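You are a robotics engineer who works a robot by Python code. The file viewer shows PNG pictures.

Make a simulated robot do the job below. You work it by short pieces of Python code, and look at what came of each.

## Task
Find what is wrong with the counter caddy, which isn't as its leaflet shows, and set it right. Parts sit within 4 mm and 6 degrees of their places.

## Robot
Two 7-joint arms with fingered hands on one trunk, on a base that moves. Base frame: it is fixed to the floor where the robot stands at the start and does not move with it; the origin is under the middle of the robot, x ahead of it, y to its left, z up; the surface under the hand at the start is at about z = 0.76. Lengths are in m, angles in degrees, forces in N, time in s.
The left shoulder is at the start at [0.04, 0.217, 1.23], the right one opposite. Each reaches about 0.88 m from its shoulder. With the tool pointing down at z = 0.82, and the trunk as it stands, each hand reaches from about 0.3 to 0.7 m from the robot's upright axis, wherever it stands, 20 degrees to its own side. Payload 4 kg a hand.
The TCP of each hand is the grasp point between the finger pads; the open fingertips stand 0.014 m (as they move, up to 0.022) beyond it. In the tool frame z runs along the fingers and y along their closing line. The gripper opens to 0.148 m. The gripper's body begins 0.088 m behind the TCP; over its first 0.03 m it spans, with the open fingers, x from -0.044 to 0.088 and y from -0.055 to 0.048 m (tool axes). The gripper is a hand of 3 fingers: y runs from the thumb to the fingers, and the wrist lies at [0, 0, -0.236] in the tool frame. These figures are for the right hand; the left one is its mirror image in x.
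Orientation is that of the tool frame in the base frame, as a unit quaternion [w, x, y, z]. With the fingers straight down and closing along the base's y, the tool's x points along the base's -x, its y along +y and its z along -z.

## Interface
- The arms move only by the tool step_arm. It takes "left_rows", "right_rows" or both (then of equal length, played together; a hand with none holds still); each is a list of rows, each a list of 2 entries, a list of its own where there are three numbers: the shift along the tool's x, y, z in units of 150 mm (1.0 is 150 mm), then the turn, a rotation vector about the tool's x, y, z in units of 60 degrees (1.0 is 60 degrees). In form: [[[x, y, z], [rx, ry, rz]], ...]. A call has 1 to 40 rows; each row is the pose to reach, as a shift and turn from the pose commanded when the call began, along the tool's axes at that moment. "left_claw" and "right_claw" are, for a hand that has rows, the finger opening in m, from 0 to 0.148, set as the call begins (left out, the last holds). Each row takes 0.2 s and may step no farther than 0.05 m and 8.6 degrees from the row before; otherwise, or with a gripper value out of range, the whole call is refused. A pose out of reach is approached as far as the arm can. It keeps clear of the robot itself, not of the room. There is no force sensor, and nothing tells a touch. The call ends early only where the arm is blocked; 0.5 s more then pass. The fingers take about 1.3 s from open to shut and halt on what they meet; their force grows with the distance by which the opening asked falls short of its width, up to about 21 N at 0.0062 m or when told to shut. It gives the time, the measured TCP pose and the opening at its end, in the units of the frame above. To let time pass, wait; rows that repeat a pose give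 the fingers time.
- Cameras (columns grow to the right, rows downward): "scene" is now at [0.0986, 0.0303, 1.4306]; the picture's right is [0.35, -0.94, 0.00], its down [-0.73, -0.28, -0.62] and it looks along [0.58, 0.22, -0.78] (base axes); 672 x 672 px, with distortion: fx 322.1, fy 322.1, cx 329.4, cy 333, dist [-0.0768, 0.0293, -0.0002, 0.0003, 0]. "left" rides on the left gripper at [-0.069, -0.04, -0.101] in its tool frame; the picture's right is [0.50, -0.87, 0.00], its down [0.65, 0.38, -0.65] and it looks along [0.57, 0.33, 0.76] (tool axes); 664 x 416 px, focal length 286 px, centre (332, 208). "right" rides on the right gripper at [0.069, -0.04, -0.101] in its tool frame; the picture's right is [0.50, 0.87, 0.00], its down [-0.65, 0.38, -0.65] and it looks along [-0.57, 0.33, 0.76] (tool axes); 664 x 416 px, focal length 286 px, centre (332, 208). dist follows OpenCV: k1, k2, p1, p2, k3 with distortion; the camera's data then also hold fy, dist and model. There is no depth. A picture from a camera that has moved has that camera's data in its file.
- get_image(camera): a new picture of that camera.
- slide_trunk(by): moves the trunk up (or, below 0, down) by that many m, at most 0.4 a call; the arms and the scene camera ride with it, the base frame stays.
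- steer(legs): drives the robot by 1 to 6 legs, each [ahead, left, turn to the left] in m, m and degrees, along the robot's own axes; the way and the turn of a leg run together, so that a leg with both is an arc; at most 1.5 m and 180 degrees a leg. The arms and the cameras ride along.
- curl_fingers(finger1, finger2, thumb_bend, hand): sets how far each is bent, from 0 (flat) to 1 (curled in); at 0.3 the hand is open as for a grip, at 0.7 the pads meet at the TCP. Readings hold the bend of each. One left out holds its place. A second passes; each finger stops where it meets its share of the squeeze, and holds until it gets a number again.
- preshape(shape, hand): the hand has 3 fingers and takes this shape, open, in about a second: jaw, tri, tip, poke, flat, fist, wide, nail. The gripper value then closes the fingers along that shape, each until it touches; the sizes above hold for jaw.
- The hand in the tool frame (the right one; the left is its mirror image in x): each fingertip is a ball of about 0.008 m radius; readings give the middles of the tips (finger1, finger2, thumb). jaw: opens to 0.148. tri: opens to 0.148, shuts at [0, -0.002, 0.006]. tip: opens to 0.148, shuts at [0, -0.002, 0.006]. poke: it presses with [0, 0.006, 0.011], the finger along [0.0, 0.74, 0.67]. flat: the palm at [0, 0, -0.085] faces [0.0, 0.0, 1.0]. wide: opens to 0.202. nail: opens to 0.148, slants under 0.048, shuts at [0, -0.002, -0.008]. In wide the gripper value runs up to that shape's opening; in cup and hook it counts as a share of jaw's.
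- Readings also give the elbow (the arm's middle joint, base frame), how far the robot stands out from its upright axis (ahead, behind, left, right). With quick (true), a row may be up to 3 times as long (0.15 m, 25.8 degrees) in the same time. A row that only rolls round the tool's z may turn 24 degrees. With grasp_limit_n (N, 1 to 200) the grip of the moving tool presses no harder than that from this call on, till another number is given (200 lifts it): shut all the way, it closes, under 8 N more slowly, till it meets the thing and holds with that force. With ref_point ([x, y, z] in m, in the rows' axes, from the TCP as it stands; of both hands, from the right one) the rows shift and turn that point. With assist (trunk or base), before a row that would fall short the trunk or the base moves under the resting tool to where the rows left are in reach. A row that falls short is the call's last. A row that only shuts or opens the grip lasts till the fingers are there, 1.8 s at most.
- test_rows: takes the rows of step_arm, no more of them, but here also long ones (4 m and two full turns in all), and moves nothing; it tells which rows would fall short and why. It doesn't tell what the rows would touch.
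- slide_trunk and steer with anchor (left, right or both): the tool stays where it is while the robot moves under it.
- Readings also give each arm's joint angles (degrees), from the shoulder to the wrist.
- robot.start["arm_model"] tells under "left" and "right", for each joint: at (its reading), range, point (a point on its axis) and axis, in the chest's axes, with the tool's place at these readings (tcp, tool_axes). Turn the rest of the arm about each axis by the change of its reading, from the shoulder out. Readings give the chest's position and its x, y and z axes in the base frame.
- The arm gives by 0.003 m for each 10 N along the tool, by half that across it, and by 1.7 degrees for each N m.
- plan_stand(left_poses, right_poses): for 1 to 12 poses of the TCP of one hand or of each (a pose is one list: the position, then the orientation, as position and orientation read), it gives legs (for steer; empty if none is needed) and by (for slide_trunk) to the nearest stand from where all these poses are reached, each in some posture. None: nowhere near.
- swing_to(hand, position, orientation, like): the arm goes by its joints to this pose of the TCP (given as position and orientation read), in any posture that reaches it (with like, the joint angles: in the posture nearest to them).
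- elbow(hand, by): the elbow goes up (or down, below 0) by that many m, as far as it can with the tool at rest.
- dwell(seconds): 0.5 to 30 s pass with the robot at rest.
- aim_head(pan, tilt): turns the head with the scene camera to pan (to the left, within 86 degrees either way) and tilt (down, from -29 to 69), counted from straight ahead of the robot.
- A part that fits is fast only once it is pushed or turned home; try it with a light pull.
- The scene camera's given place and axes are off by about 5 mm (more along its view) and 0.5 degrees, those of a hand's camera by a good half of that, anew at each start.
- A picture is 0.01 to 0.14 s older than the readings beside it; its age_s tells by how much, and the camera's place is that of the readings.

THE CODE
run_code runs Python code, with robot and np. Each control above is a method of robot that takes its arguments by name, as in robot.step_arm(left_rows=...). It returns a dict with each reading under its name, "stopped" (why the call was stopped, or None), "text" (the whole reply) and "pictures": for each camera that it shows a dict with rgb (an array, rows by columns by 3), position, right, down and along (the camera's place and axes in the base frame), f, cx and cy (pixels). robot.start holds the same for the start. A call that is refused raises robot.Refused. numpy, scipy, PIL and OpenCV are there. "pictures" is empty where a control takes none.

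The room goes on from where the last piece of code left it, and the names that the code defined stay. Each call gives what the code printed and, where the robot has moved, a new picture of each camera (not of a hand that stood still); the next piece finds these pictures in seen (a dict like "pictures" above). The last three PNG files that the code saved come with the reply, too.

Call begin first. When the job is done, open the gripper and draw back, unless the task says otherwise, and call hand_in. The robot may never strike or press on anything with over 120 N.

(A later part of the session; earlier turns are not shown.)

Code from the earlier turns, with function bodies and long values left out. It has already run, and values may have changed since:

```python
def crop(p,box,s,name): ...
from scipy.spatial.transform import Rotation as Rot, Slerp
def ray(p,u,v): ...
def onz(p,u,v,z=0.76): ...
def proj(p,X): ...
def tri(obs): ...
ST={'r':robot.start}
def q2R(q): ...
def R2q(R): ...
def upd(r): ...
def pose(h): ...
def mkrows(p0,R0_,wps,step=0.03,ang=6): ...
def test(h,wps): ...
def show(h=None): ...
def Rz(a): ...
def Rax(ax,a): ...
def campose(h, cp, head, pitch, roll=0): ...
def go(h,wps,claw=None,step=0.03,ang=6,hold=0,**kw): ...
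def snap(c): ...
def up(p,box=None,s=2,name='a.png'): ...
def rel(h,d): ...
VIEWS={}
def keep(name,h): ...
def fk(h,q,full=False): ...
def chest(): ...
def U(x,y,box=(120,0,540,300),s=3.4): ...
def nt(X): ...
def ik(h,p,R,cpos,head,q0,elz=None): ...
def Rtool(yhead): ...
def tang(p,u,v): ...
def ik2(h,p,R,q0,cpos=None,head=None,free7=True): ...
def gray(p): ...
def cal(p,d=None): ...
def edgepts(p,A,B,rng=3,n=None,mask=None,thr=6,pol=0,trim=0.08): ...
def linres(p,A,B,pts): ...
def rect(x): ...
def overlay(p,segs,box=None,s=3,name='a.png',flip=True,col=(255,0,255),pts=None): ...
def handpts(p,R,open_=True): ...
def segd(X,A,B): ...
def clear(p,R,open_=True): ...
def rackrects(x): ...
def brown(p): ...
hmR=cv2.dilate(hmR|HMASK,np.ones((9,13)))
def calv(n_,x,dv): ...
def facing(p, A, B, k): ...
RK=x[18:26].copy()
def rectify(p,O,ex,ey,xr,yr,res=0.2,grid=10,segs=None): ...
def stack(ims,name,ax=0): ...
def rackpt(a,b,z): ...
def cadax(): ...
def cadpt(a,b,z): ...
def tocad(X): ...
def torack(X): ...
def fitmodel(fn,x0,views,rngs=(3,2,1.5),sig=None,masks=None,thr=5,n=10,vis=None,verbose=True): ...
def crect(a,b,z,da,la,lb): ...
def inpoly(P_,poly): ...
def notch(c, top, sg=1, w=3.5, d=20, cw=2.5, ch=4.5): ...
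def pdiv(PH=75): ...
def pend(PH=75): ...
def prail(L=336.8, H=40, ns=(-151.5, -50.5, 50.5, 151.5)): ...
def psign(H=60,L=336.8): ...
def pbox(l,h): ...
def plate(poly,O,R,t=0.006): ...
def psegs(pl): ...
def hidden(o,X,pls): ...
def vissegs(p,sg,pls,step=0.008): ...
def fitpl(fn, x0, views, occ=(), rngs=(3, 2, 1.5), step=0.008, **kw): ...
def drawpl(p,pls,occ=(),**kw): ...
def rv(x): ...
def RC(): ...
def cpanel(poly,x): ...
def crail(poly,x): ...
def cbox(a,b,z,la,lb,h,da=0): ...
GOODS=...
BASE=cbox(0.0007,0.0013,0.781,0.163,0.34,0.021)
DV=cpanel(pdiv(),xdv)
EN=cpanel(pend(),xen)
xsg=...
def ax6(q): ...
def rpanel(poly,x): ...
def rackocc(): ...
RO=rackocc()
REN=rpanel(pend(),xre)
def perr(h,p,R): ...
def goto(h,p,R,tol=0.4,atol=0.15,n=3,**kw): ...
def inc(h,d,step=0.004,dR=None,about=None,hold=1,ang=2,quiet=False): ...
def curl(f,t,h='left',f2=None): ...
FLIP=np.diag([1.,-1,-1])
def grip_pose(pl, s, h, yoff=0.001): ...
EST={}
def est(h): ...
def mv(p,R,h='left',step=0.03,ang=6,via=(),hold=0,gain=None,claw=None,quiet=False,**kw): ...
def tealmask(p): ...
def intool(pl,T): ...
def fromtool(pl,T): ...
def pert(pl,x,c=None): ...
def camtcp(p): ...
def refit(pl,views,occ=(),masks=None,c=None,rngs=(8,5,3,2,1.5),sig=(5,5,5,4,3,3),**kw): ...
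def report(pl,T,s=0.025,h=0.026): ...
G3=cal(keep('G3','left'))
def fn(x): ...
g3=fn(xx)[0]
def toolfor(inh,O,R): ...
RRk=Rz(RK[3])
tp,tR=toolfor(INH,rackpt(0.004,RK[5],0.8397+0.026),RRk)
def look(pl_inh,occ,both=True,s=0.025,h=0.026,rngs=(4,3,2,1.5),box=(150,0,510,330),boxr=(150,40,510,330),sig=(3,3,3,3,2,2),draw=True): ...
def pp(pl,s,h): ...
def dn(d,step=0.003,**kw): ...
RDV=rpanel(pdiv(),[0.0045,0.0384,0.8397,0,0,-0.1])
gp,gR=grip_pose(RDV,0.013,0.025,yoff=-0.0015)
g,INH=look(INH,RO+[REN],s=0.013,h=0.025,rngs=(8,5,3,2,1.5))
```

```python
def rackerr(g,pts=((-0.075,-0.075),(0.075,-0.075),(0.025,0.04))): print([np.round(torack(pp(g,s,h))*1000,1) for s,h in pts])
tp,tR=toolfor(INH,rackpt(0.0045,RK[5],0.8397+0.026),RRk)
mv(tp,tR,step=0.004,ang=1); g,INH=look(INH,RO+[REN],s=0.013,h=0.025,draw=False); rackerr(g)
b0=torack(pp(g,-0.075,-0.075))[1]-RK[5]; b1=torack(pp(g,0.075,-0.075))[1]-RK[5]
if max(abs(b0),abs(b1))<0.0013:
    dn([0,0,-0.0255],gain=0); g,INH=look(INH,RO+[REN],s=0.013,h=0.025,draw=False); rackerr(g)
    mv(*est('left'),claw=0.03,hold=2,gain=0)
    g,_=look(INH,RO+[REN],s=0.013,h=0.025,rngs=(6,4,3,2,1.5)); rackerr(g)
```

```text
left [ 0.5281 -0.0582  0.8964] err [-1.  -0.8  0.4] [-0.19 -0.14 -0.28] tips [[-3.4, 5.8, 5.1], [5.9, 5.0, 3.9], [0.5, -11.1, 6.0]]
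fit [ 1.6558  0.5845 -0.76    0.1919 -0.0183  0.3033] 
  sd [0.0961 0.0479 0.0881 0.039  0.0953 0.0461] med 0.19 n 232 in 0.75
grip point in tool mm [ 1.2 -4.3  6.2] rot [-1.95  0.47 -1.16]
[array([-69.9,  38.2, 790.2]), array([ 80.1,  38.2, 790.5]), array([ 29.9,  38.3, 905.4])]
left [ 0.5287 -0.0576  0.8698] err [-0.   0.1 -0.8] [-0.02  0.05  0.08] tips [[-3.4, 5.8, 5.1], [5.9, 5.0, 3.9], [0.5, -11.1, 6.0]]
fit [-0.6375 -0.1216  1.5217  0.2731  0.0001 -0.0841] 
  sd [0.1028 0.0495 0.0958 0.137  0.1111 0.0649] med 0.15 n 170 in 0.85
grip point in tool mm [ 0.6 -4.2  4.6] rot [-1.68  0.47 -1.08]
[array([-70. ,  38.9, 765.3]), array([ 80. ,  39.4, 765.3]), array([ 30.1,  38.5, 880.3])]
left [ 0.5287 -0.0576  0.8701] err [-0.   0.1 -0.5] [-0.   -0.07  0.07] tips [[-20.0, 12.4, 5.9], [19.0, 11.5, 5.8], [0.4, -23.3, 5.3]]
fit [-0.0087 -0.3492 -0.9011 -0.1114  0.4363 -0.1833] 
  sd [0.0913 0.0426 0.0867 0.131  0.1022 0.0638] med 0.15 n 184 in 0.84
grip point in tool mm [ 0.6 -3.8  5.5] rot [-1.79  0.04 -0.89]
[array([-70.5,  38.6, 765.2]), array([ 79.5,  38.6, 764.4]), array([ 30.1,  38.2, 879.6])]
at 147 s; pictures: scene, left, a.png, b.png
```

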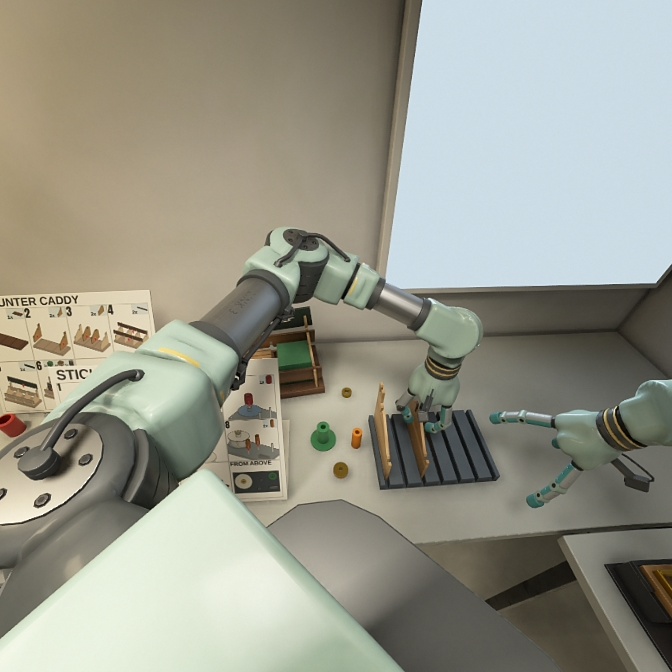

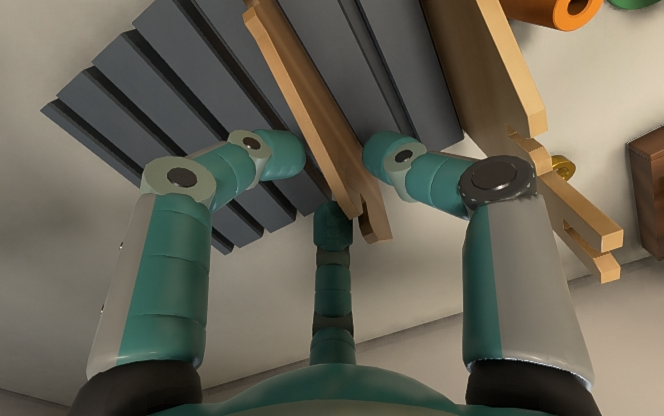

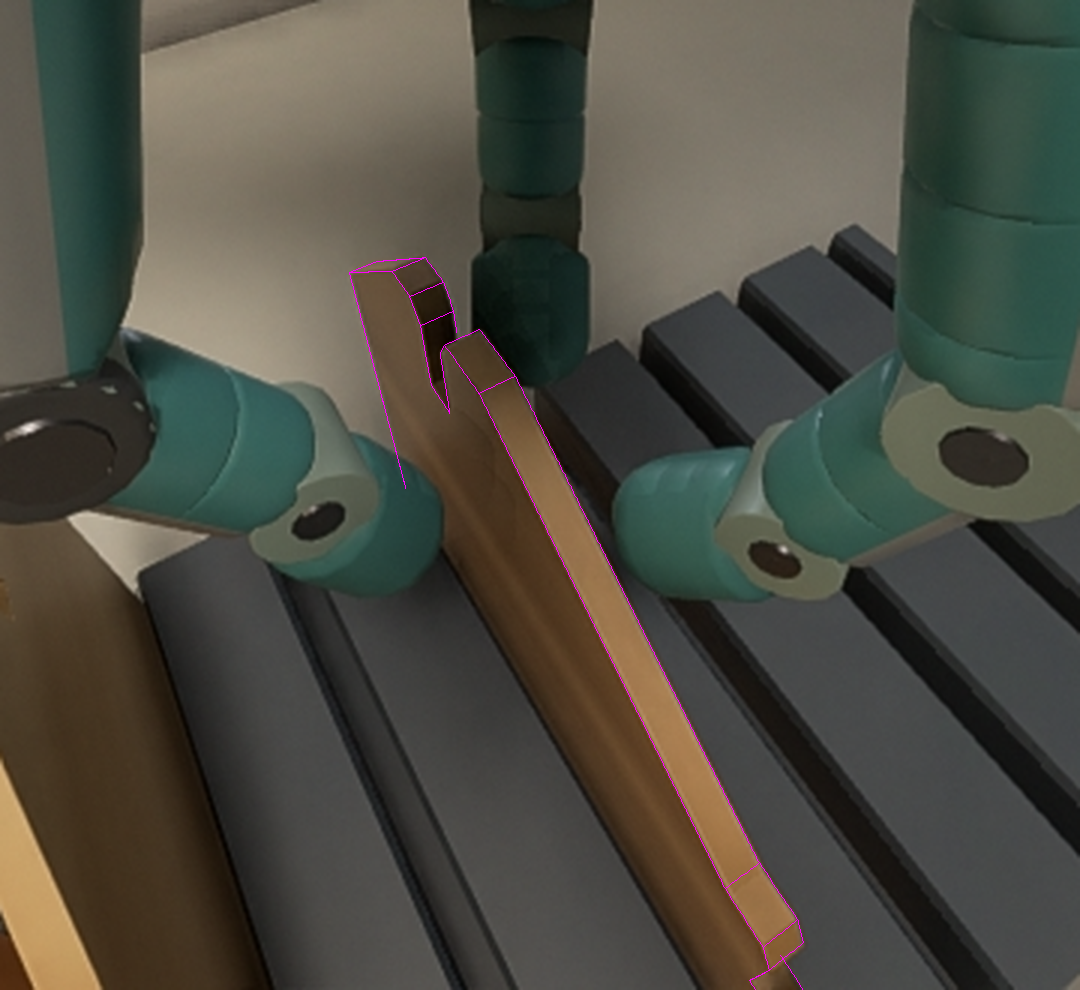

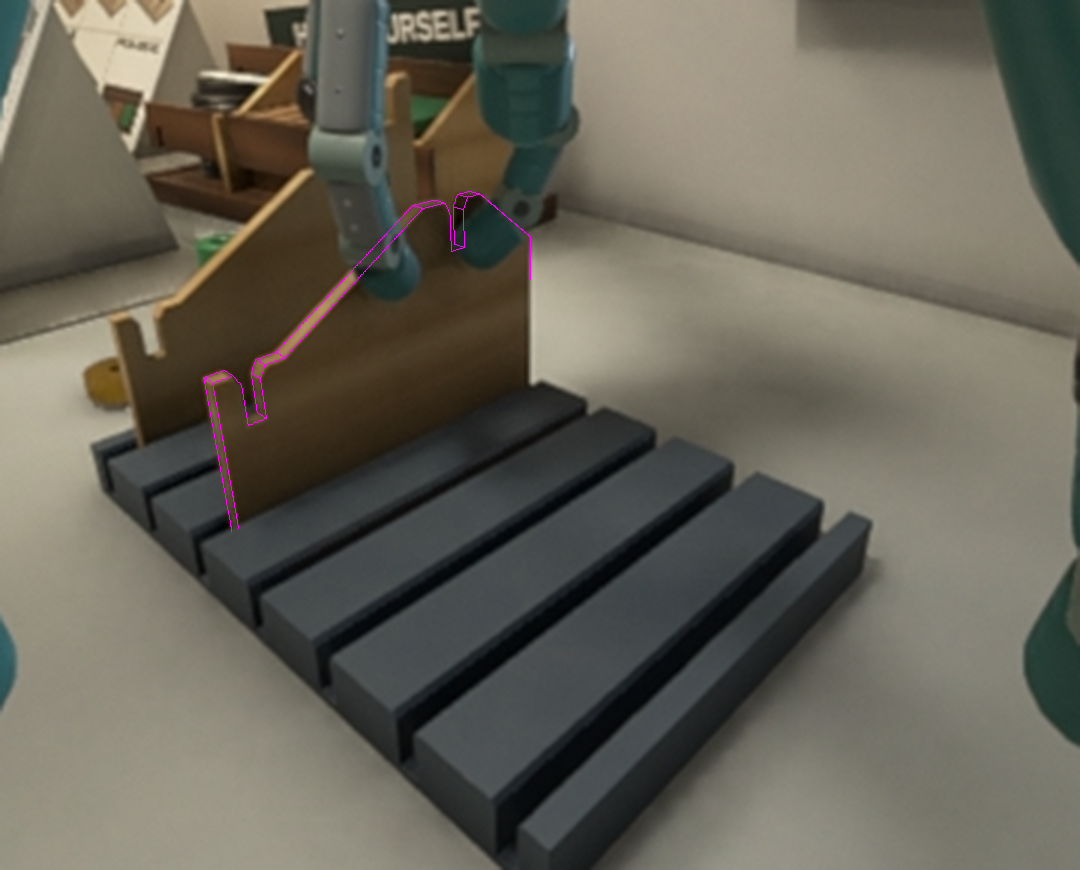

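```python
gp,gR=grip_pose(RDV,0.014,0.025,yoff=0.001)
curl(0.575,0.64)
mv(gp,gR,step=0.004,ang=2)
curl(0.645,0.75)
g,INH=look(intool(RDV,pose('left')),RO+[REN],s=0.014,h=0.025,draw=False)
dn([0,0,0.026],step=0.005)
g,INH=look(INH,RO+[REN],s=0.014,h=0.025,rngs=(8,5,3,2,1.5)); rackerr(g)
```

```text
curl [0.57, 0.57, 0.64] [[-27.7, 15.7, 6.6], [28.3, 16.1, 5.5], [-0.4, -19.2, 5.9]] 0.0296 [ 0.5287 -0.0576  0.87  ]
left [ 0.5281 -0.0505  0.8691] err [ 0.   1.8 -1.6] [ 0.21  0.15 -0.23] tips [[-27.7, 15.7, 6.6], [28.3, 16.1, 5.5], [-0.4, -19.2, 5.9]]
curl [0.62, 0.62, 0.7] [[-18.3, 12.5, 8.2], [18.7, 12.4, 6.9], [-0.7, -2.9, 3.5]] 0.0093 [ 0.5281 -0.0503  0.8695]
fit [ 0.1918 -3.6805  0.237   2.4889  0.1974  0.131 ] 
  sd [0.0962 0.0488 0.0713 0.13   0.0916 0.0671] med 0.22 n 197 in 0.84
grip point in tool mm [-0.4  6.4  4.7] rot [ 2.24 -0.13 -0.36]
left [ 0.5276 -0.0507  0.8953] err [-0.5  0.9 -0.8] [ 0.12  0.09 -0.14] tips [[-18.6, 12.9, 7.0], [18.7, 12.4, 6.9], [-0.7, -2.9, 3.5]]
fit [-0.1066  0.7551  0.5466  3.4977  0.4616 -0.7099] 
  sd [0.0942 0.0735 0.0678 0.0496 0.0895 0.0725] med 0.2 n 222 in 0.84
grip point in tool mm [-0.7  5.4  4.5] rot [ 5.74 -0.61  0.34]
[array([-72.2,  47.1, 792.5]), array([ 77.7,  45.5, 790.6]), array([ 29. ,  34. , 905.6])]
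at 152 s; pictures: scene, left, a.png, b.png
```

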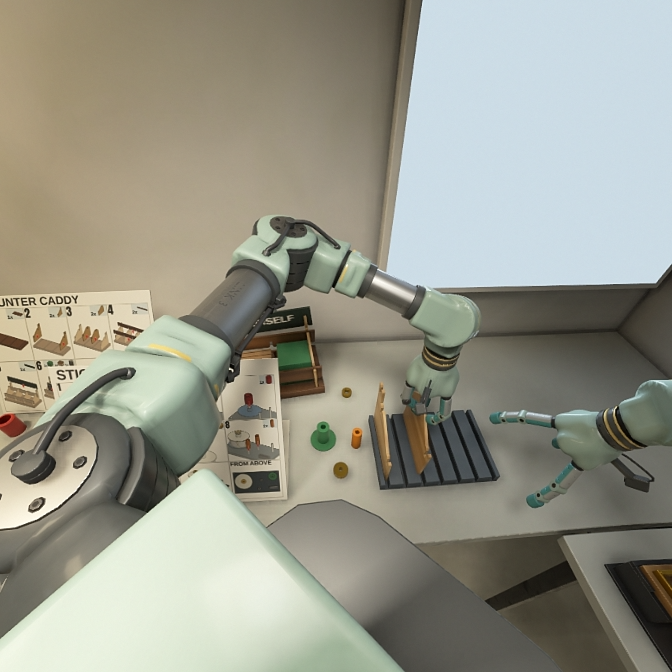

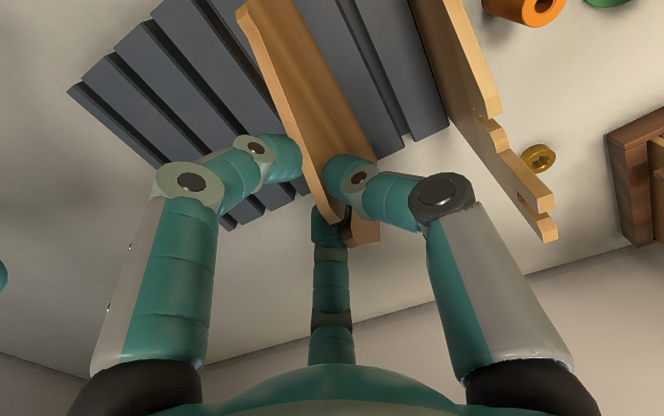

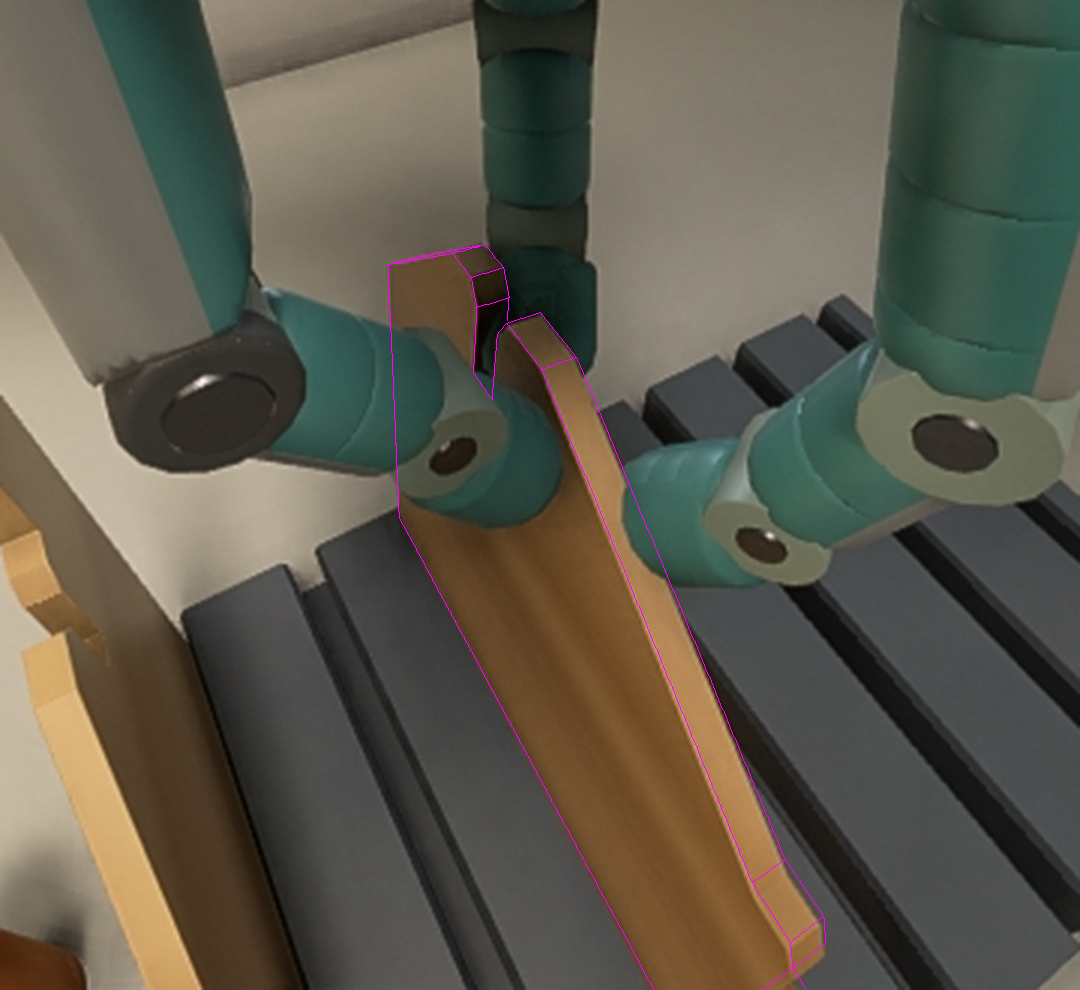

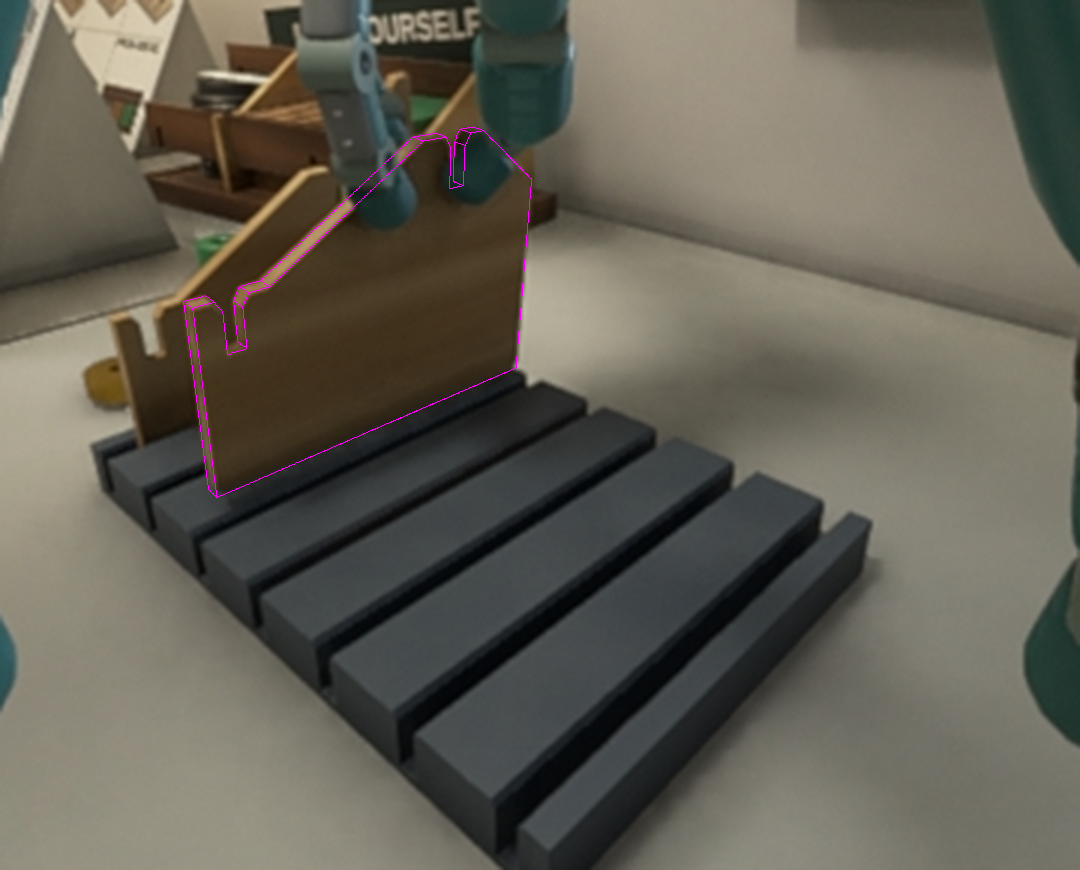

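```python
tp,tR=toolfor(INH,rackpt(0.0045,RK[5],0.8397+0.026),RRk)
mv(tp,tR,step=0.004,ang=1.5); g,INH=look(INH,RO+[REN],s=0.014,h=0.025,draw=False); rackerr(g)
upd(robot.dwell(seconds=15)); print(ST['r']['left_fingertips'])
g,INH=look(INH,RO+[REN],s=0.014,h=0.025,draw=False); rackerr(g)
g1,_=look(INH,RO+[REN],both=False,s=0.014,h=0.025,draw=False); rackerr(g1)
```

```text
left [ 0.5282 -0.0488  0.8946] err [ 1. -1. -0.] [-0.19  0.12  0.17] tips [[-18.6, 12.9, 7.0], [18.7, 12.4, 6.9], [-0.7, -2.9, 3.5]]
fit [ 0.2968  2.0457 -0.8756  0.0817 -0.0942 -0.3708] 
  sd [0.0993 0.0523 0.067  0.0795 0.0831 0.0524] med 0.25 n 229 in 0.71
grip point in tool mm [-0.4  3.3  5.1] rot [ 5.82 -0.54  0.72]
[array([-69.7,  39.1, 789.9]), array([ 80.3,  38.6, 789.7]), array([ 30.4,  38.9, 904.8])]
[[-0.0186, 0.0129, 0.007], [0.0187, 0.0124, 0.0069], [-0.0007, -0.0029, 0.0035]]
fit [ 0.1284 -0.0387  0.2158  0.3046  0.0893 -0.0423] 
  sd [0.097  0.0499 0.0668 0.0398 0.0822 0.0475] med 0.15 n 235 in 0.83
grip point in tool mm [-0.3  3.3  4.9] rot [ 6.12 -0.63  0.76]
[array([-69.4,  39.6, 790.4]), array([ 80.6,  39. , 790.3]), array([ 30.7,  38.7, 905.3])]
fit [-0.1194  0.3573  0.7616 -0.0637  0.857  -0.4072] 
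  sd [0.1417 0.0742 0.1291 0.0435 0.1999 0.0946] med 0.13 n 105 in 0.9
grip point in tool mm [-0.5  3.   4.1] rot [ 6.06 -1.5   1.12]
[array([-71.1,  40.5, 792.5]), array([ 78.9,  38.8, 790.1]), array([ 30.7,  39. , 905.9])]
at 168 s; pictures: scene, left
```

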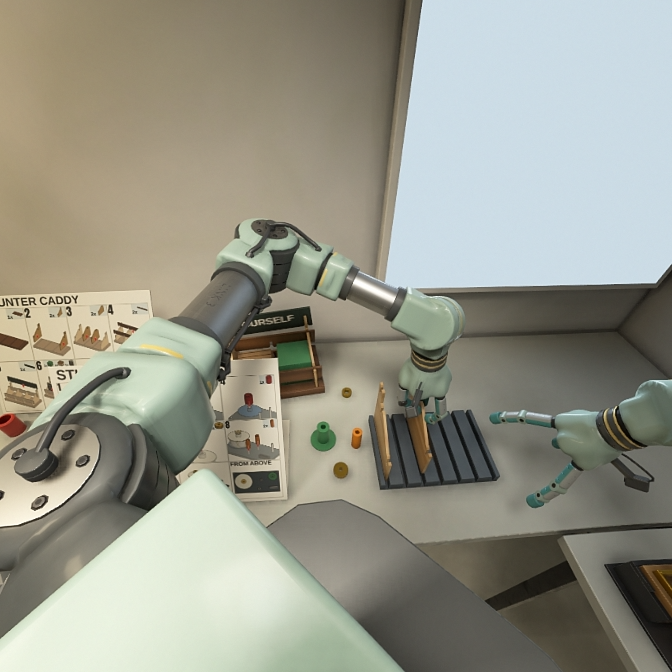

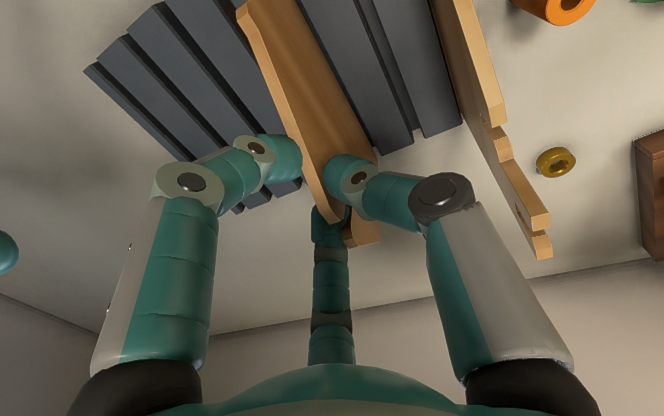

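```python
def camW(p):
    W=np.stack([p['right'],p['down'],p['along']],1); U_,_,V_=np.linalg.svd(W); return U_@V_
MNT={}
for h in ('left','right'):
    D=[(n_,p['tcp'][1].T@(p['position']-p['tcp'][0]),p['tcp'][1].T@camW(p)) for n_,p in VIEWS.items() if p.get('hand')==h]
    t=np.median([d[1] for d in D],0); Rm=Rot.from_matrix([d[2] for d in D]).mean().as_matrix(); MNT[h]=(t,Rm)
    print(h,t)
    for n_,a,b in D[-14:]: print('  ',n_,np.round((a-t)*1000,1),np.round(np.degrees(Rot.from_matrix(b@Rm.T).as_rotvec()),2))
r=robot.get_image(camera='left'); print(r['text'][:600]); print(pose('left')[0])
```

```text
left [-0.0682 -0.0401 -0.1017]
   C3 [ 1.4  0.6 -0.6] [ 0.06 -0.02 -0.17]
   C5 [-0.3 -1.   0.2] [ 0.11  0.08 -0.07]
   K5 [-1.6  0.6  0.6] [ 0.11  0.03 -0.01]
   K6 [-1.2 -0.3  1.8] [-0.03  0.14  0.08]
   K4 [ 0.2 -0.9 -0.7] [ 0.07  0.06 -0.01]
   K3 [0.1 0.2 0.3] [-0.02 -0.11  0.09]
   K1 [-0.1  1.6  2.1] [ 0.01 -0.02 -0.06]
   K2 [ 0.7 -0.4  1.4] [-0.16  0.02  0.02]
   K7 [ 0.  -0.1  0.4] [-0.04  0.06  0.06]
   H0 [1.5 2.1 0.7] [-0.09  0.09 -0.15]
   G1 [ 0.   0.1 -1.2] [-0.06 -0.02  0.08]
   G2 [-0.  -0.1 -0.2] [0.   0.1  0.01]
   G3 [0.9 0.6 1.1] [ 0.12  0.01 -0.05]
   cur [-0.6 -1.3 -1.1] [-0.05 -0.08  0.09]
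right [ 0.0688 -0.0388 -0.1015]
   R1 [-0.  -0.1 -1.7] [-0.06 -0.09  0.06]
   R2 [-1.2 -1.2  0.2] [ 0.07 -0.06 -0.12]
   R3 [ 0.2  0.1 -0.5] [-0.02 -0.1  -0.17]
   R4 [-1.  -1.7 -0.4] [0.14 0.01 0.05]
   R5 [-0.5  0.9  0.8] [-0.13 -0.11 -0.04]
   H1 [0.4 1.1 0.3] [-0.04  0.16  0.02]
   H2 [0.5 1.3 0.3] [-0.    0.13  0.09]
   H3 [0.5 1.3 0.3] [-0.    0.13  0.09]
   G3r [-0.3 -0.6 -0.5] [ 0.   -0.02  0.07]
   curr [ 0.  -0.2 -0.2] [ 0.03 -0.07 -0.04]
taken
[ 0.5284 -0.0488  0.8949]
at 168 s; pictures: none, as the robot has not moved
```

```python
MNT['left']=(np.array([-0.069,-0.04,-0.1012]),MNT['left'][1]); MNT['right']=(np.array([0.069,-0.04,-0.1012]),MNT['right'][1])
def pictcp(p,h):
    R=camW(p)@MNT[h][1].T; return np.array(p['position'])-R@MNT[h][0],R
def keep(name,h):
    p=dict(snap(h)); p['hand']=h
    if h!='scene': p['tcp']=pictcp(p,h)
    VIEWS[name]=p; return p
def mv(p,R,h='left',step=0.03,ang=6,via=(),hold=0,gain=None,claw=None,quiet=False,**kw):
    p0,R0_=est(h); p=np.array(p,float); wps=list(via)+[(p,R)]
    rows=mkrows(p0,R0_,wps,step,ang); rows+=[rows[-1]]*hold; assert len(rows)<=40,len(rows)
    a={h+'_rows':rows}
    if claw is not None: a[h+'_claw']=claw
    r=upd(robot.step_arm(**a,**kw)); pm,Rm=pictcp(snap(h),h); pr=pose(h)[0]; e=pm-p; ea=Rot.from_matrix(Rm@R.T).as_rotvec()
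    dist=np.linalg.norm(p-p0)+0.2*np.linalg.norm(Rot.from_matrix(R@R0_.T).as_rotvec())
    g=gain if gain is not None else min(0.95,0.6+dist*4)
    if r['stopped']: g=1
    EST[h]=(p+g*e,Rot.from_rotvec(g*ea).as_matrix()@R)
    if not quiet: print(h,pm,'err',np.round(e*1000,1),np.round(np.degrees(ea),2),'read',np.round((pr-p)*1000,1),'tips',np.round(np.array(r[h+'_fingertips'])*1000,1).tolist() if h=='left' else '')
    return e*1000
EST['left']=pictcp(snap('left'),'left')
g,INH=look(INH,RO+[REN],s=0.014,h=0.025,draw=False); rackerr(g)
tp,tR=toolfor(INH,rackpt(0.0045,RK[5],0.8397+0.026),RRk)
mv(tp,tR); 
for i in range(5): dn([0,0,-0.005],gain=0)
g,INH=look(INH,RO+[REN],s=0.014,h=0.025,draw=False); rackerr(g)
curl(0.56,0.64)
g,_=look(INH,RO+[REN],s=0.014,h=0.025,draw=False); rackerr(g)
dn([0,0,0.07],step=0.008)
```

```text
fit [ 0.0447 -1.3688 -1.3494  0.0524 -0.0924  0.1047] 
  sd [0.098  0.0501 0.0682 0.0398 0.0832 0.0477] med 0.15 n 235 in 0.84
grip point in tool mm [-0.3  4.5  6.4] rot [ 6.18 -0.53  0.66]
[array([-69.3,  39.6, 790.4]), array([ 80.7,  39. , 790.3]), array([ 30.7,  38.7, 905.3])]
left [ 0.528  -0.0489  0.8962] err [ 1.  -0.3 -0.4] [ 0.25  0.08 -0.11] read [ 1.4 -1.2 -1. ] tips [[-18.6, 12.9, 7.0], [18.7, 12.4, 6.9], [-0.7, -2.9, 3.5]]
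left [ 0.5271 -0.049   0.8908] err [-0.5 -0.3 -0.5] [ 0.22 -0.02 -0.09] read [-1.1 -1.4 -1.3] tips [[-18.6, 12.9, 7.0], [18.7, 12.4, 6.9], [-0.7, -2.9, 3.5]]
left [ 0.5266 -0.0488  0.8866] err [-1.  -0.1  0.2] [ 0.15 -0.   -0.09] read [-0.7 -0.6 -1.9] tips [[-18.6, 12.9, 7.0], [18.7, 12.4, 6.9], [-0.7, -2.9, 3.5]]
left [ 0.528  -0.0493  0.881 ] err [ 0.4 -0.6 -0.4] [ 0.15  0.02 -0.14] read [-1.1 -0.9 -0.5] tips [[-18.6, 12.9, 7.0], [18.7, 12.4, 6.9], [-0.7, -2.9, 3.5]]
left [ 0.528  -0.0501  0.8762] err [ 0.4 -1.3 -0.1] [ 0.17  0.02 -0.12] read [ 0.3 -1.6 -1.9] tips [[-16.7, 12.9, 7.7], [18.7, 12.4, 6.9], [-0.7, -2.9, 3.5]]
left [ 0.5274 -0.0486  0.8697] err [-0.2  0.2 -1.6] [ 0.21  0.11 -0.03] read [-0.9 -0.7 -1.8] tips [[-16.7, 12.9, 7.7], [18.7, 12.4, 6.9], [-0.7, -2.9, 3.5]]
fit [-0.4644  0.3286  0.6991 -0.153   0.2177 -0.1866] 
  sd [0.0913 0.0507 0.0705 0.1297 0.0896 0.0648] med 0.22 n 191 in 0.84
grip point in tool mm [-0.7  4.3  5.7] rot [ 6.02 -0.76  0.83]
[array([-71.1,  39.2, 764.9]), array([ 78.9,  38.5, 764.2]), array([ 29.4,  38.2, 879.4])]
curl [0.56, 0.56, 0.64] [[-28.1, 17.0, 6.5], [29.0, 15.9, 6.2], [-0.2, -17.5, 5.7]] 0.0314 [ 0.5268 -0.0494  0.8696]
fit [ 0.1532  1.2583 -0.038  -0.2387 -0.0073  0.4107] 
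  sd [0.0852 0.0467 0.0624 0.1273 0.0841 0.0648] med 0.18 n 202 in 0.86
grip point in tool mm [-0.5  3.   5.6] rot [ 5.79 -0.73  0.42]
[array([-70.7,  39.4, 764.8]), array([ 79.3,  39.6, 764.3]), array([ 29.7,  39.6, 879.5])]
left [ 0.5276 -0.0496  0.9407] err [-0.  -0.9 -0.6] [ 0.15 -0.01 -0.07] read [-2.2 -1.1 -1.9] tips [[-28.1, 17.0, 6.5], [29.0, 15.9, 6.2], [0.0, -19.0, 6.0]]
at 177 s; pictures: scene, left
```

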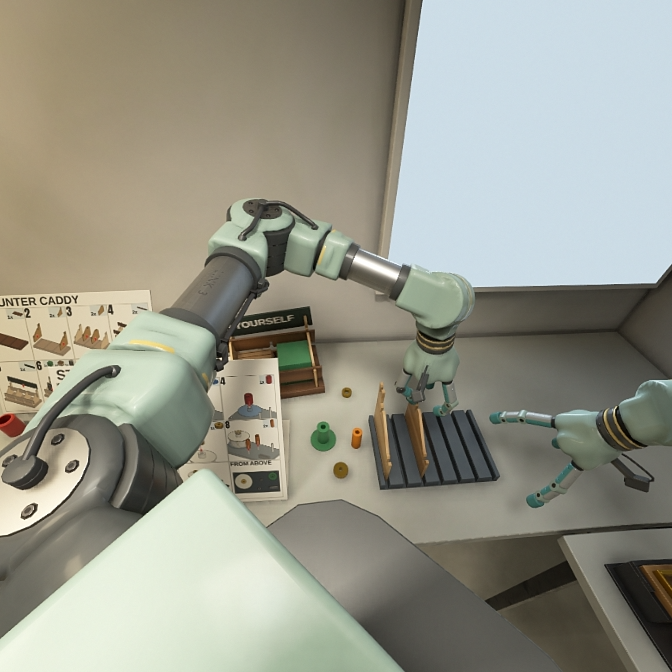

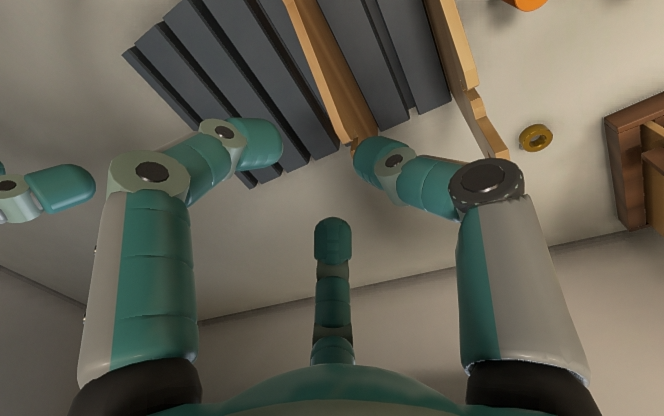

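```python
def mv(p,R,h='left',step=0.03,ang=6,via=(),hold=0,gain=None,claw=None,quiet=False,**kw):
    p0,R0_=est(h); p=np.array(p,float); wps=list(via)+[(p,R)]
    rows=mkrows(p0,R0_,wps,step,ang); rows+=[rows[-1]]*hold; assert len(rows)<=40,len(rows)
    a={h+'_rows':rows}
    if claw is not None: a[h+'_claw']=claw
    r=upd(robot.step_arm(**a,**kw)); pm,Rm=pictcp(snap(h),h); pr=pose(h)[0]; pm=(pm+pr)/2; e=pm-p; ea=Rot.from_matrix(Rm@R.T).as_rotvec()
    dist=np.linalg.norm(p-p0)+0.2*np.linalg.norm(Rot.from_matrix(R@R0_.T).as_rotvec())
    g=gain if gain is not None else min(0.9,0.4+dist*4)
    if r['stopped']: g=1
    EST[h]=(p+g*e,Rot.from_rotvec(min(1,1.5*g)*ea).as_matrix()@R)
    if not quiet: print(h,pm,'err',np.round(e*1000,1),np.round(np.degrees(ea),2),'tips',np.round(np.array(r[h+'_fingertips'])*1000,1).tolist() if h=='left' else '')
    return e*1000
RDV=rpanel(pdiv(),[0.0043,0.0393,0.8397,0,0,0])
pR,RR=campose('right',[0.47,-0.53,0.98],72,28); print(pR,clear(pR,RR)); test('right',[(pR,RR)])
mv(pR,RR,h='right')
def crail(poly,x): return plate(poly,cadpt(*x[:3]),RC()@rv(x[3:6])@Rz(90))
SG=crail(psign(61.6),xsg); FR=crail(prail(),[-0.0618,0.0037,0.8462,0,0,-0.1]); BR=crail(prail(),[0.0335,0.0058,0.8864,0,0,0])
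def inh_nom(poly,s,h,roll=6,y=0.0045):
    Rin=rv([roll,0,0])@FLIP; return plate(poly,np.array([0,y,0.006])-Rin@np.array([s,0,h]),Rin)
INH=inh_nom(SG['poly'],0,-0.018)
gp,gR=toolfor(INH,SG['O'],SG['R']); print(gp,gR,clear(gp,gR,False))
hp=gp+SG['R'][:,2]*0.055
W=[([0.60,0.05,1.03],Rtool(-40)),([0.64,0.28,1.03],Rtool(20)),(hp+[-0.02,0,0.03],gR),(hp,gR)]
for w in W: print(clear(*w,False))
test('left',W+[(gp,gR)])
```

```text
[ 0.5041 -0.4244  0.9148] {'leaf': 0.567, 'wall': 0.369, 'zmin': 0.883}
every row is in reach
right fingertips at the last pose, as now bent (base frame): [[0.426, -0.436, 0.895], [0.529, -0.349, 0.939], [0.561, -0.481, 0.895]]
right [ 0.5052 -0.4242  0.917 ] err [1.1 0.2 2.1] [-0.18 -0.11  0.1 ] tips 
[0.6733 0.4051 0.9161] [[-0.3655  0.914   0.1759]
 [ 0.9258  0.3766 -0.0334]
 [-0.0968  0.1506 -0.9838]] {'leaf': 0.147, 'wall': 0.042, 'zmin': 0.896}
{'leaf': 0.172, 'wall': 0.155, 'zmin': 1.013}
{'leaf': 0.111, 'wall': 0.089, 'zmin': 1.013}
{'leaf': 0.146, 'wall': 0.064, 'zmin': 0.981}
{'leaf': 0.152, 'wall': 0.045, 'zmin': 0.951}
every row is in reach
left fingertips at the last pose, as now bent (base frame): [[0.7, 0.385, 0.916], [0.679, 0.439, 0.911], [0.657, 0.398, 0.908]]
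at 179 s; pictures: scene, right
```

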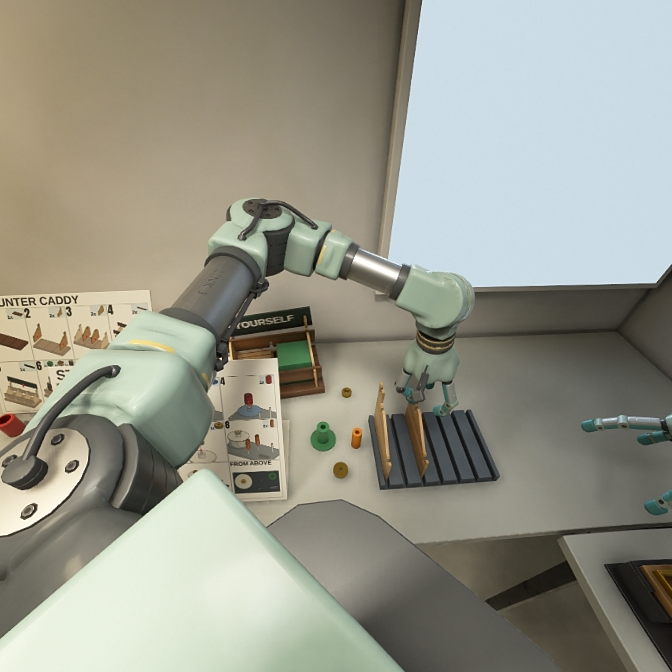

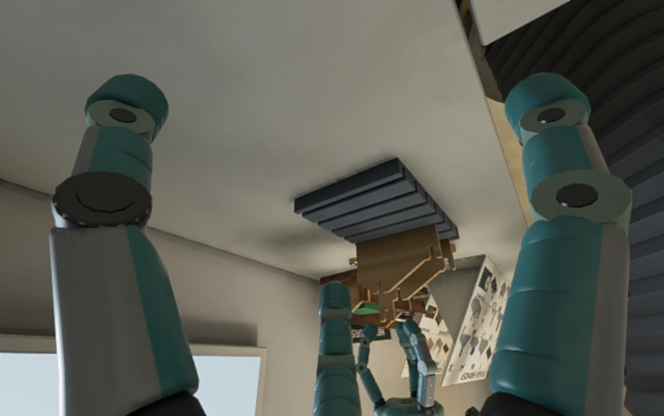

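```python
curl(0.53,0.645)
p,R=est('left')
mv(*W[1],via=[(p+[0,0,0.07],R),W[0]],ang=6)
mv(hp,gR,via=[W[2]],step=0.02); show('left')
def reloc(p,pls,occ=(),mask=None,rngs=(3,2,1.5),thr=5):
    # shift the camera so that the fixed things fit
    mask=tealmask(p) if mask is None else mask; c=np.array(p['position'])
    def fn(x):
        dR=rv(x[3:6]); return [plate(pl['poly'],c+dR@(pl['O']-c)+np.array(x[:3])/1000,dR@pl['R'],pl['t']) for pl in pls]
    x=fitpl(fn,np.zeros(6),[p],occ,rngs=rngs,sig=[.35,.35,.35,.03,.03,.03],masks=[mask],verbose=False,thr=thr,step=0.012)
    dR=rv(x[3:6]).T; q=dict(p); q['position']=c-dR@x[:3]/1000
    for k in ('right','down','along'): q[k]=dR@p[k]
    if 'tcp' in p: q['tcp']=(q['position']+dR@(p['tcp'][0]-c),dR@p['tcp'][1])
    print('reloc',np.round(-x,2)); return q
A=cal(keep('S1','left'))
occ=list(GOODS.values())+[BASE,FR,BR,DV,EN]
g=refit(SG,[A],occ,[tealmask(A)],rngs=(3,2,1.5),sig=(1,1,1,.5,.5,.5))
drawpl(A,[SG,FR,BR,DV],occ,s=2,name='a.png');
```

```text
curl [0.53, 0.53, 0.64] [[-33.9, 19.5, 5.4], [34.1, 19.5, 5.9], [0.0, -19.0, 6.0]] 0.0359 [ 0.5253 -0.05    0.9397]
left [0.6377 0.2825 1.0302] err [-2.3  2.5  0.2] [-0.08 -0.    0.19] tips [[-33.9, 19.5, 5.4], [34.1, 19.5, 5.9], [0.0, -19.0, 6.0]]
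left [0.6681 0.4076 0.972 ] err [-0.9 -1.5  1.2] [-0.04 -0.17 -0.24] tips [[-33.9, 19.5, 5.4], [34.1, 19.5, 5.9], [0.0, -19.0, 6.0]]
left [0.6674, 0.4073, 0.9713] [0.084, 0.559, 0.824, 0.036] w 0.036 j [112.4, 81.7, -120.4, 81.6, 116.6, -85.4, 70.9] el [0.3561, 0.5011, 1.2421]
fit [ 0.3025  0.7827 -0.042   0.1916 -0.1342 -0.1052] 
  sd [0.9205 0.2427 0.6361 0.0989 0.2435 0.0909] med 0.07 n 113 in 0.96
at 188 s; pictures: scene, left, a.png
```

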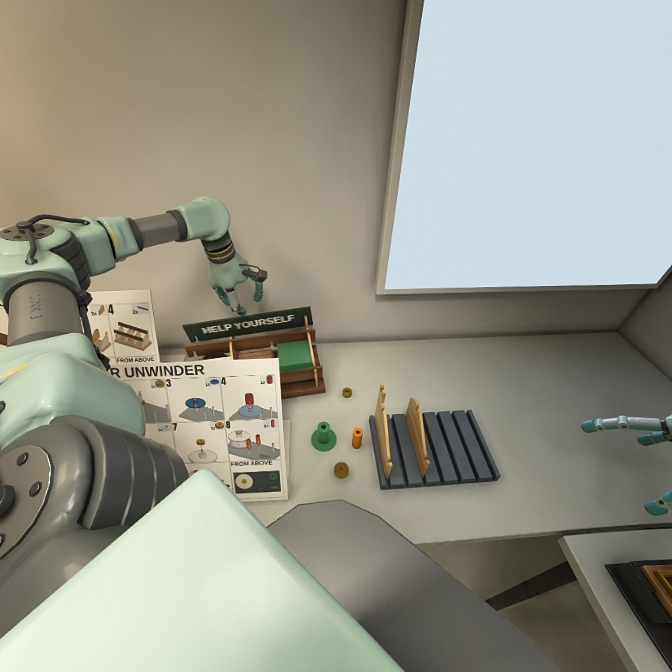

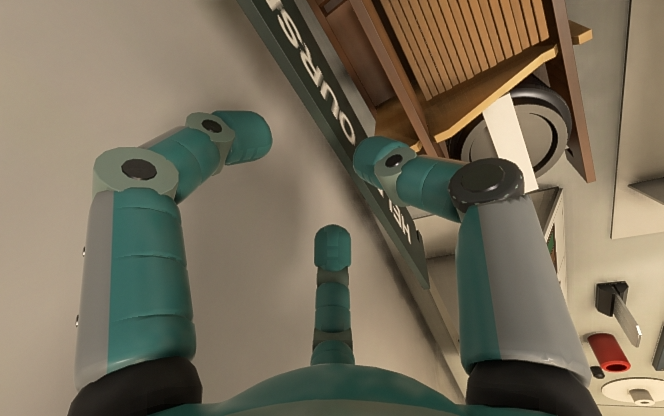

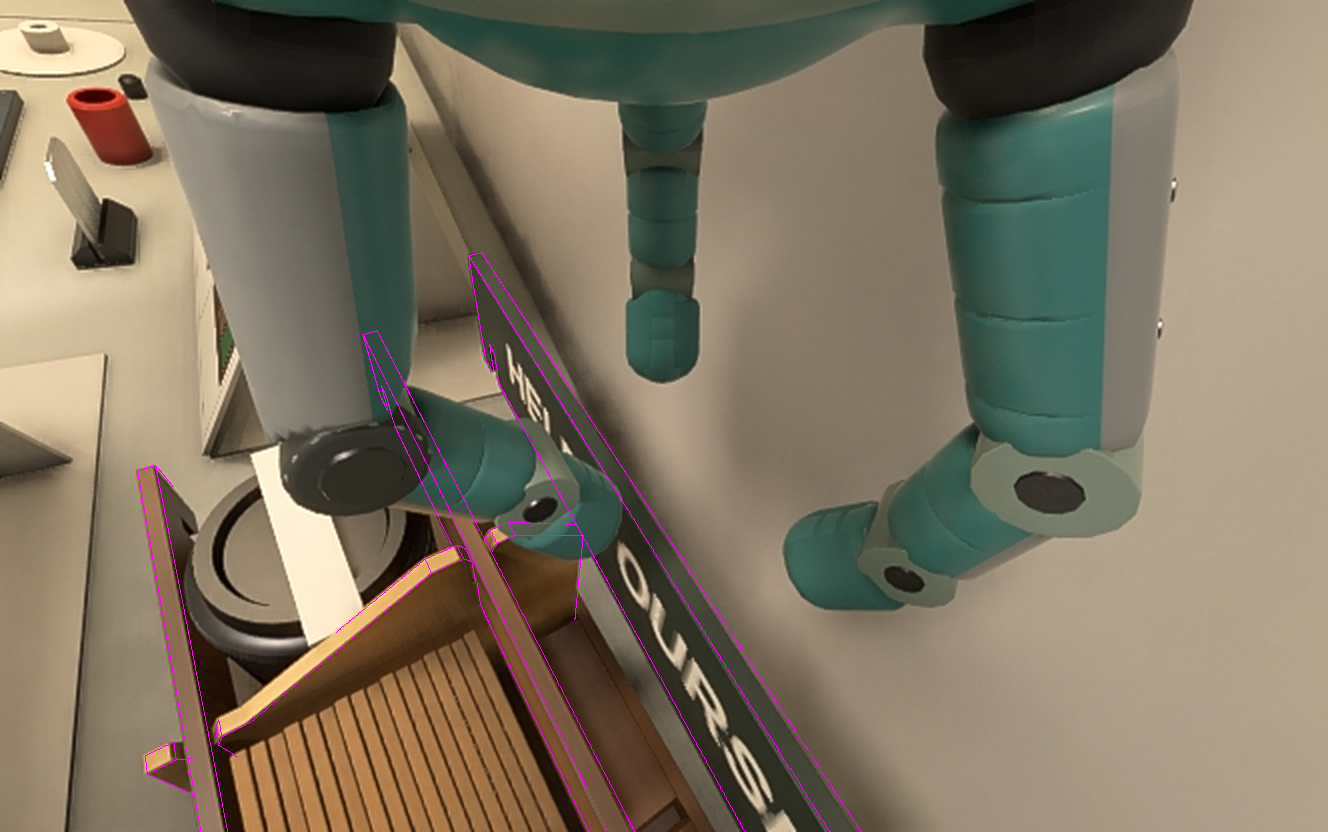

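```python
mv(gp+SG['R'][:,2]*0.025,gR,step=0.008); mv(gp,gR,step=0.005)
curl(0.60,0.69); curl(0.645,0.75)
A=cal(keep('S2','left'))
g=refit(SG,[A],occ,[tealmask(A)],c=gp,rngs=(5,3,2,1.5),sig=(1,2,2,2,1,1)); report(g,A['tcp'],0,-0.018)
drawpl(A,[g,FR,BR,DV],occ,s=2,name='a.png');
```

```text
left [0.6733 0.4066 0.9389] err [ 1.9 -0.3 -2. ] [-0.16 -0.17  0.23] tips [[-33.9, 19.5, 5.4], [34.1, 19.5, 5.9], [0.0, -19.0, 6.0]]
left [0.672  0.4055 0.9152] err [-1.3  0.4 -0.9] [-0.04 -0.09  0.32] tips [[-33.9, 19.5, 5.4], [34.1, 19.5, 5.9], [0.0, -19.0, 6.0]]
curl [0.6, 0.6, 0.69] [[-23.8, 12.7, 5.4], [23.1, 13.9, 6.0], [0.3, -9.5, 6.0]] 0.0182 [0.672  0.4041 0.9152]
curl [0.63, 0.63, 0.73] [[-16.7, 13.5, 7.0], [16.8, 13.0, 6.5], [0.2, -2.8, 3.3]] 0.008 [0.6721 0.404  0.9149]
fit [ 0.9127  0.8689  2.2069  3.6492 -0.9849  0.1318] 
  sd [0.7941 0.2006 0.3273 0.1103 0.0961 0.0613] med 0.1 n 158 in 0.99
grip point in tool mm [-1.   4.3  2.8] rot [9.75 1.06 0.26]
at 192 s; pictures: scene, left, a.png
```

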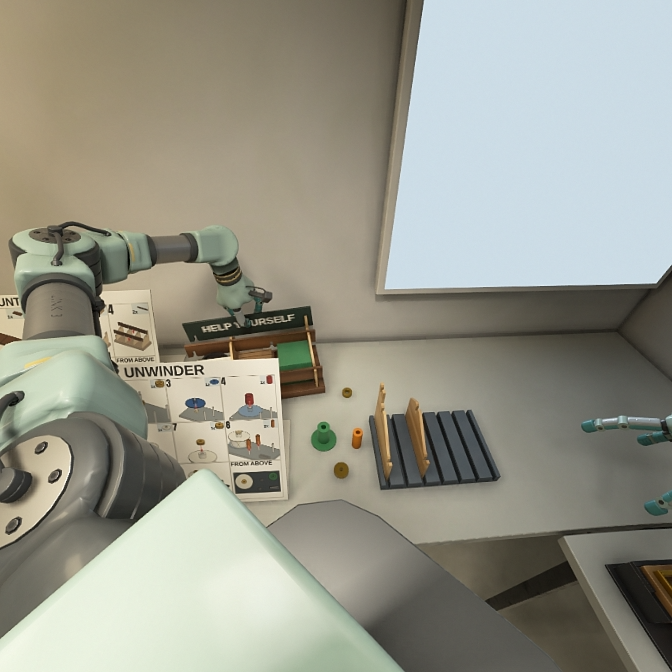

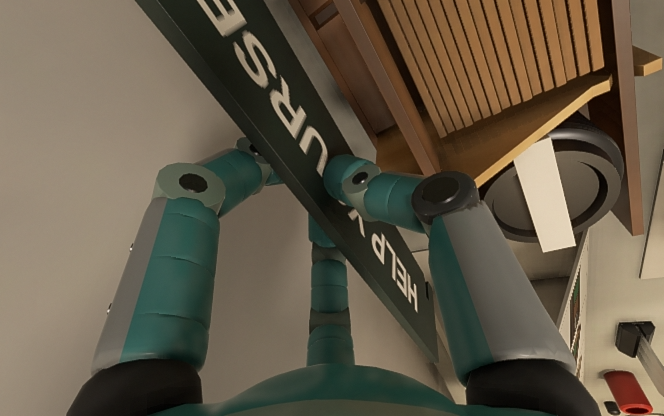

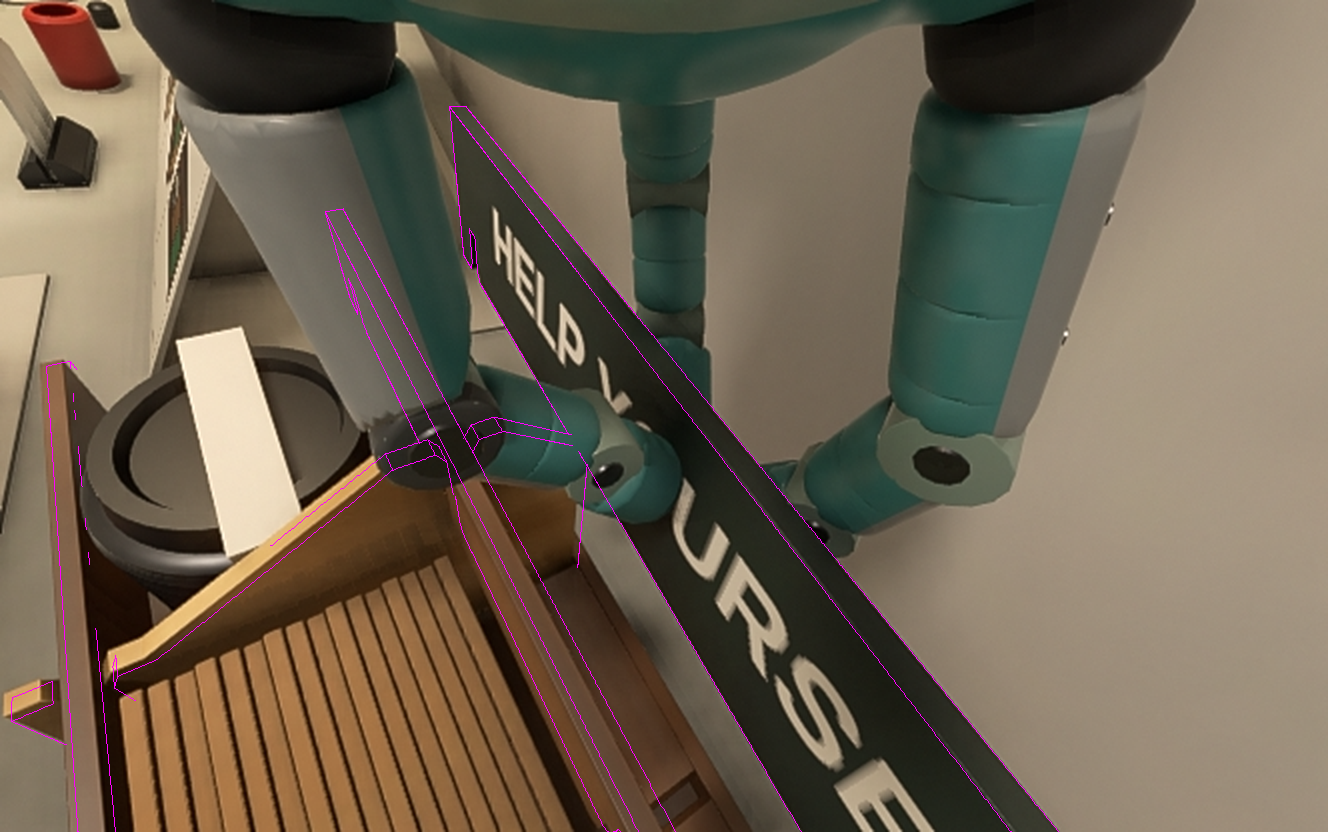

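```python
INH=intool(g,A['tcp']); RS=RC()@Rz(90)
tp,tR=toolfor(INH,cadpt(0.0608,0.002,0.9445),RS); print(tp,clear(tp,tR,False))
mv(tp,tR,step=0.003,ang=0.8,hold=1)
A=cal(keep('S3','left'))
g=refit(fromtool(INH,A['tcp']),[A],occ,[tealmask(A)],c=tp,rngs=(5,3,2,1.5),sig=(1,2,2,2,1,1)); report(g,A['tcp'],0,-0.018)
def caderr(g,pts): print([np.round(tocad(pp(g,s,h))*1000,1) for s,h in pts])
caderr(g,[(-0.1515,-0.06),(-0.1515,0),(0.1515,-0.06),(0.1515,0)])
drawpl(A,[g,FR,BR,DV],occ,s=2,name='a.png');
```

```text
[0.6666 0.3934 0.9286] {'leaf': 0.14, 'wall': 0.051, 'zmin': 0.908}
left [0.6673 0.3934 0.9289] err [0.6 0.  0.3] [ 0.15  0.02 -0.01] tips [[-17.4, 12.5, 7.5], [16.8, 13.0, 6.5], [0.2, -2.8, 3.3]]
fit [ 0.3602 -0.0639  0.0427  0.8529  0.5204 -0.2051] 
  sd [0.7926 0.2085 0.3075 0.1087 0.0926 0.0638] med 0.09 n 159 in 0.98
grip point in tool mm [-0.7  4.3  2.9] rot [10.6   0.52  0.42]
[array([  61.3, -149.4,  885.5]), array([  62.1, -149. ,  945.5]), array([ 62.4, 153.6, 883.5]), array([ 63.2, 154. , 943.5])]
at 194 s; pictures: scene, left, a.png
```

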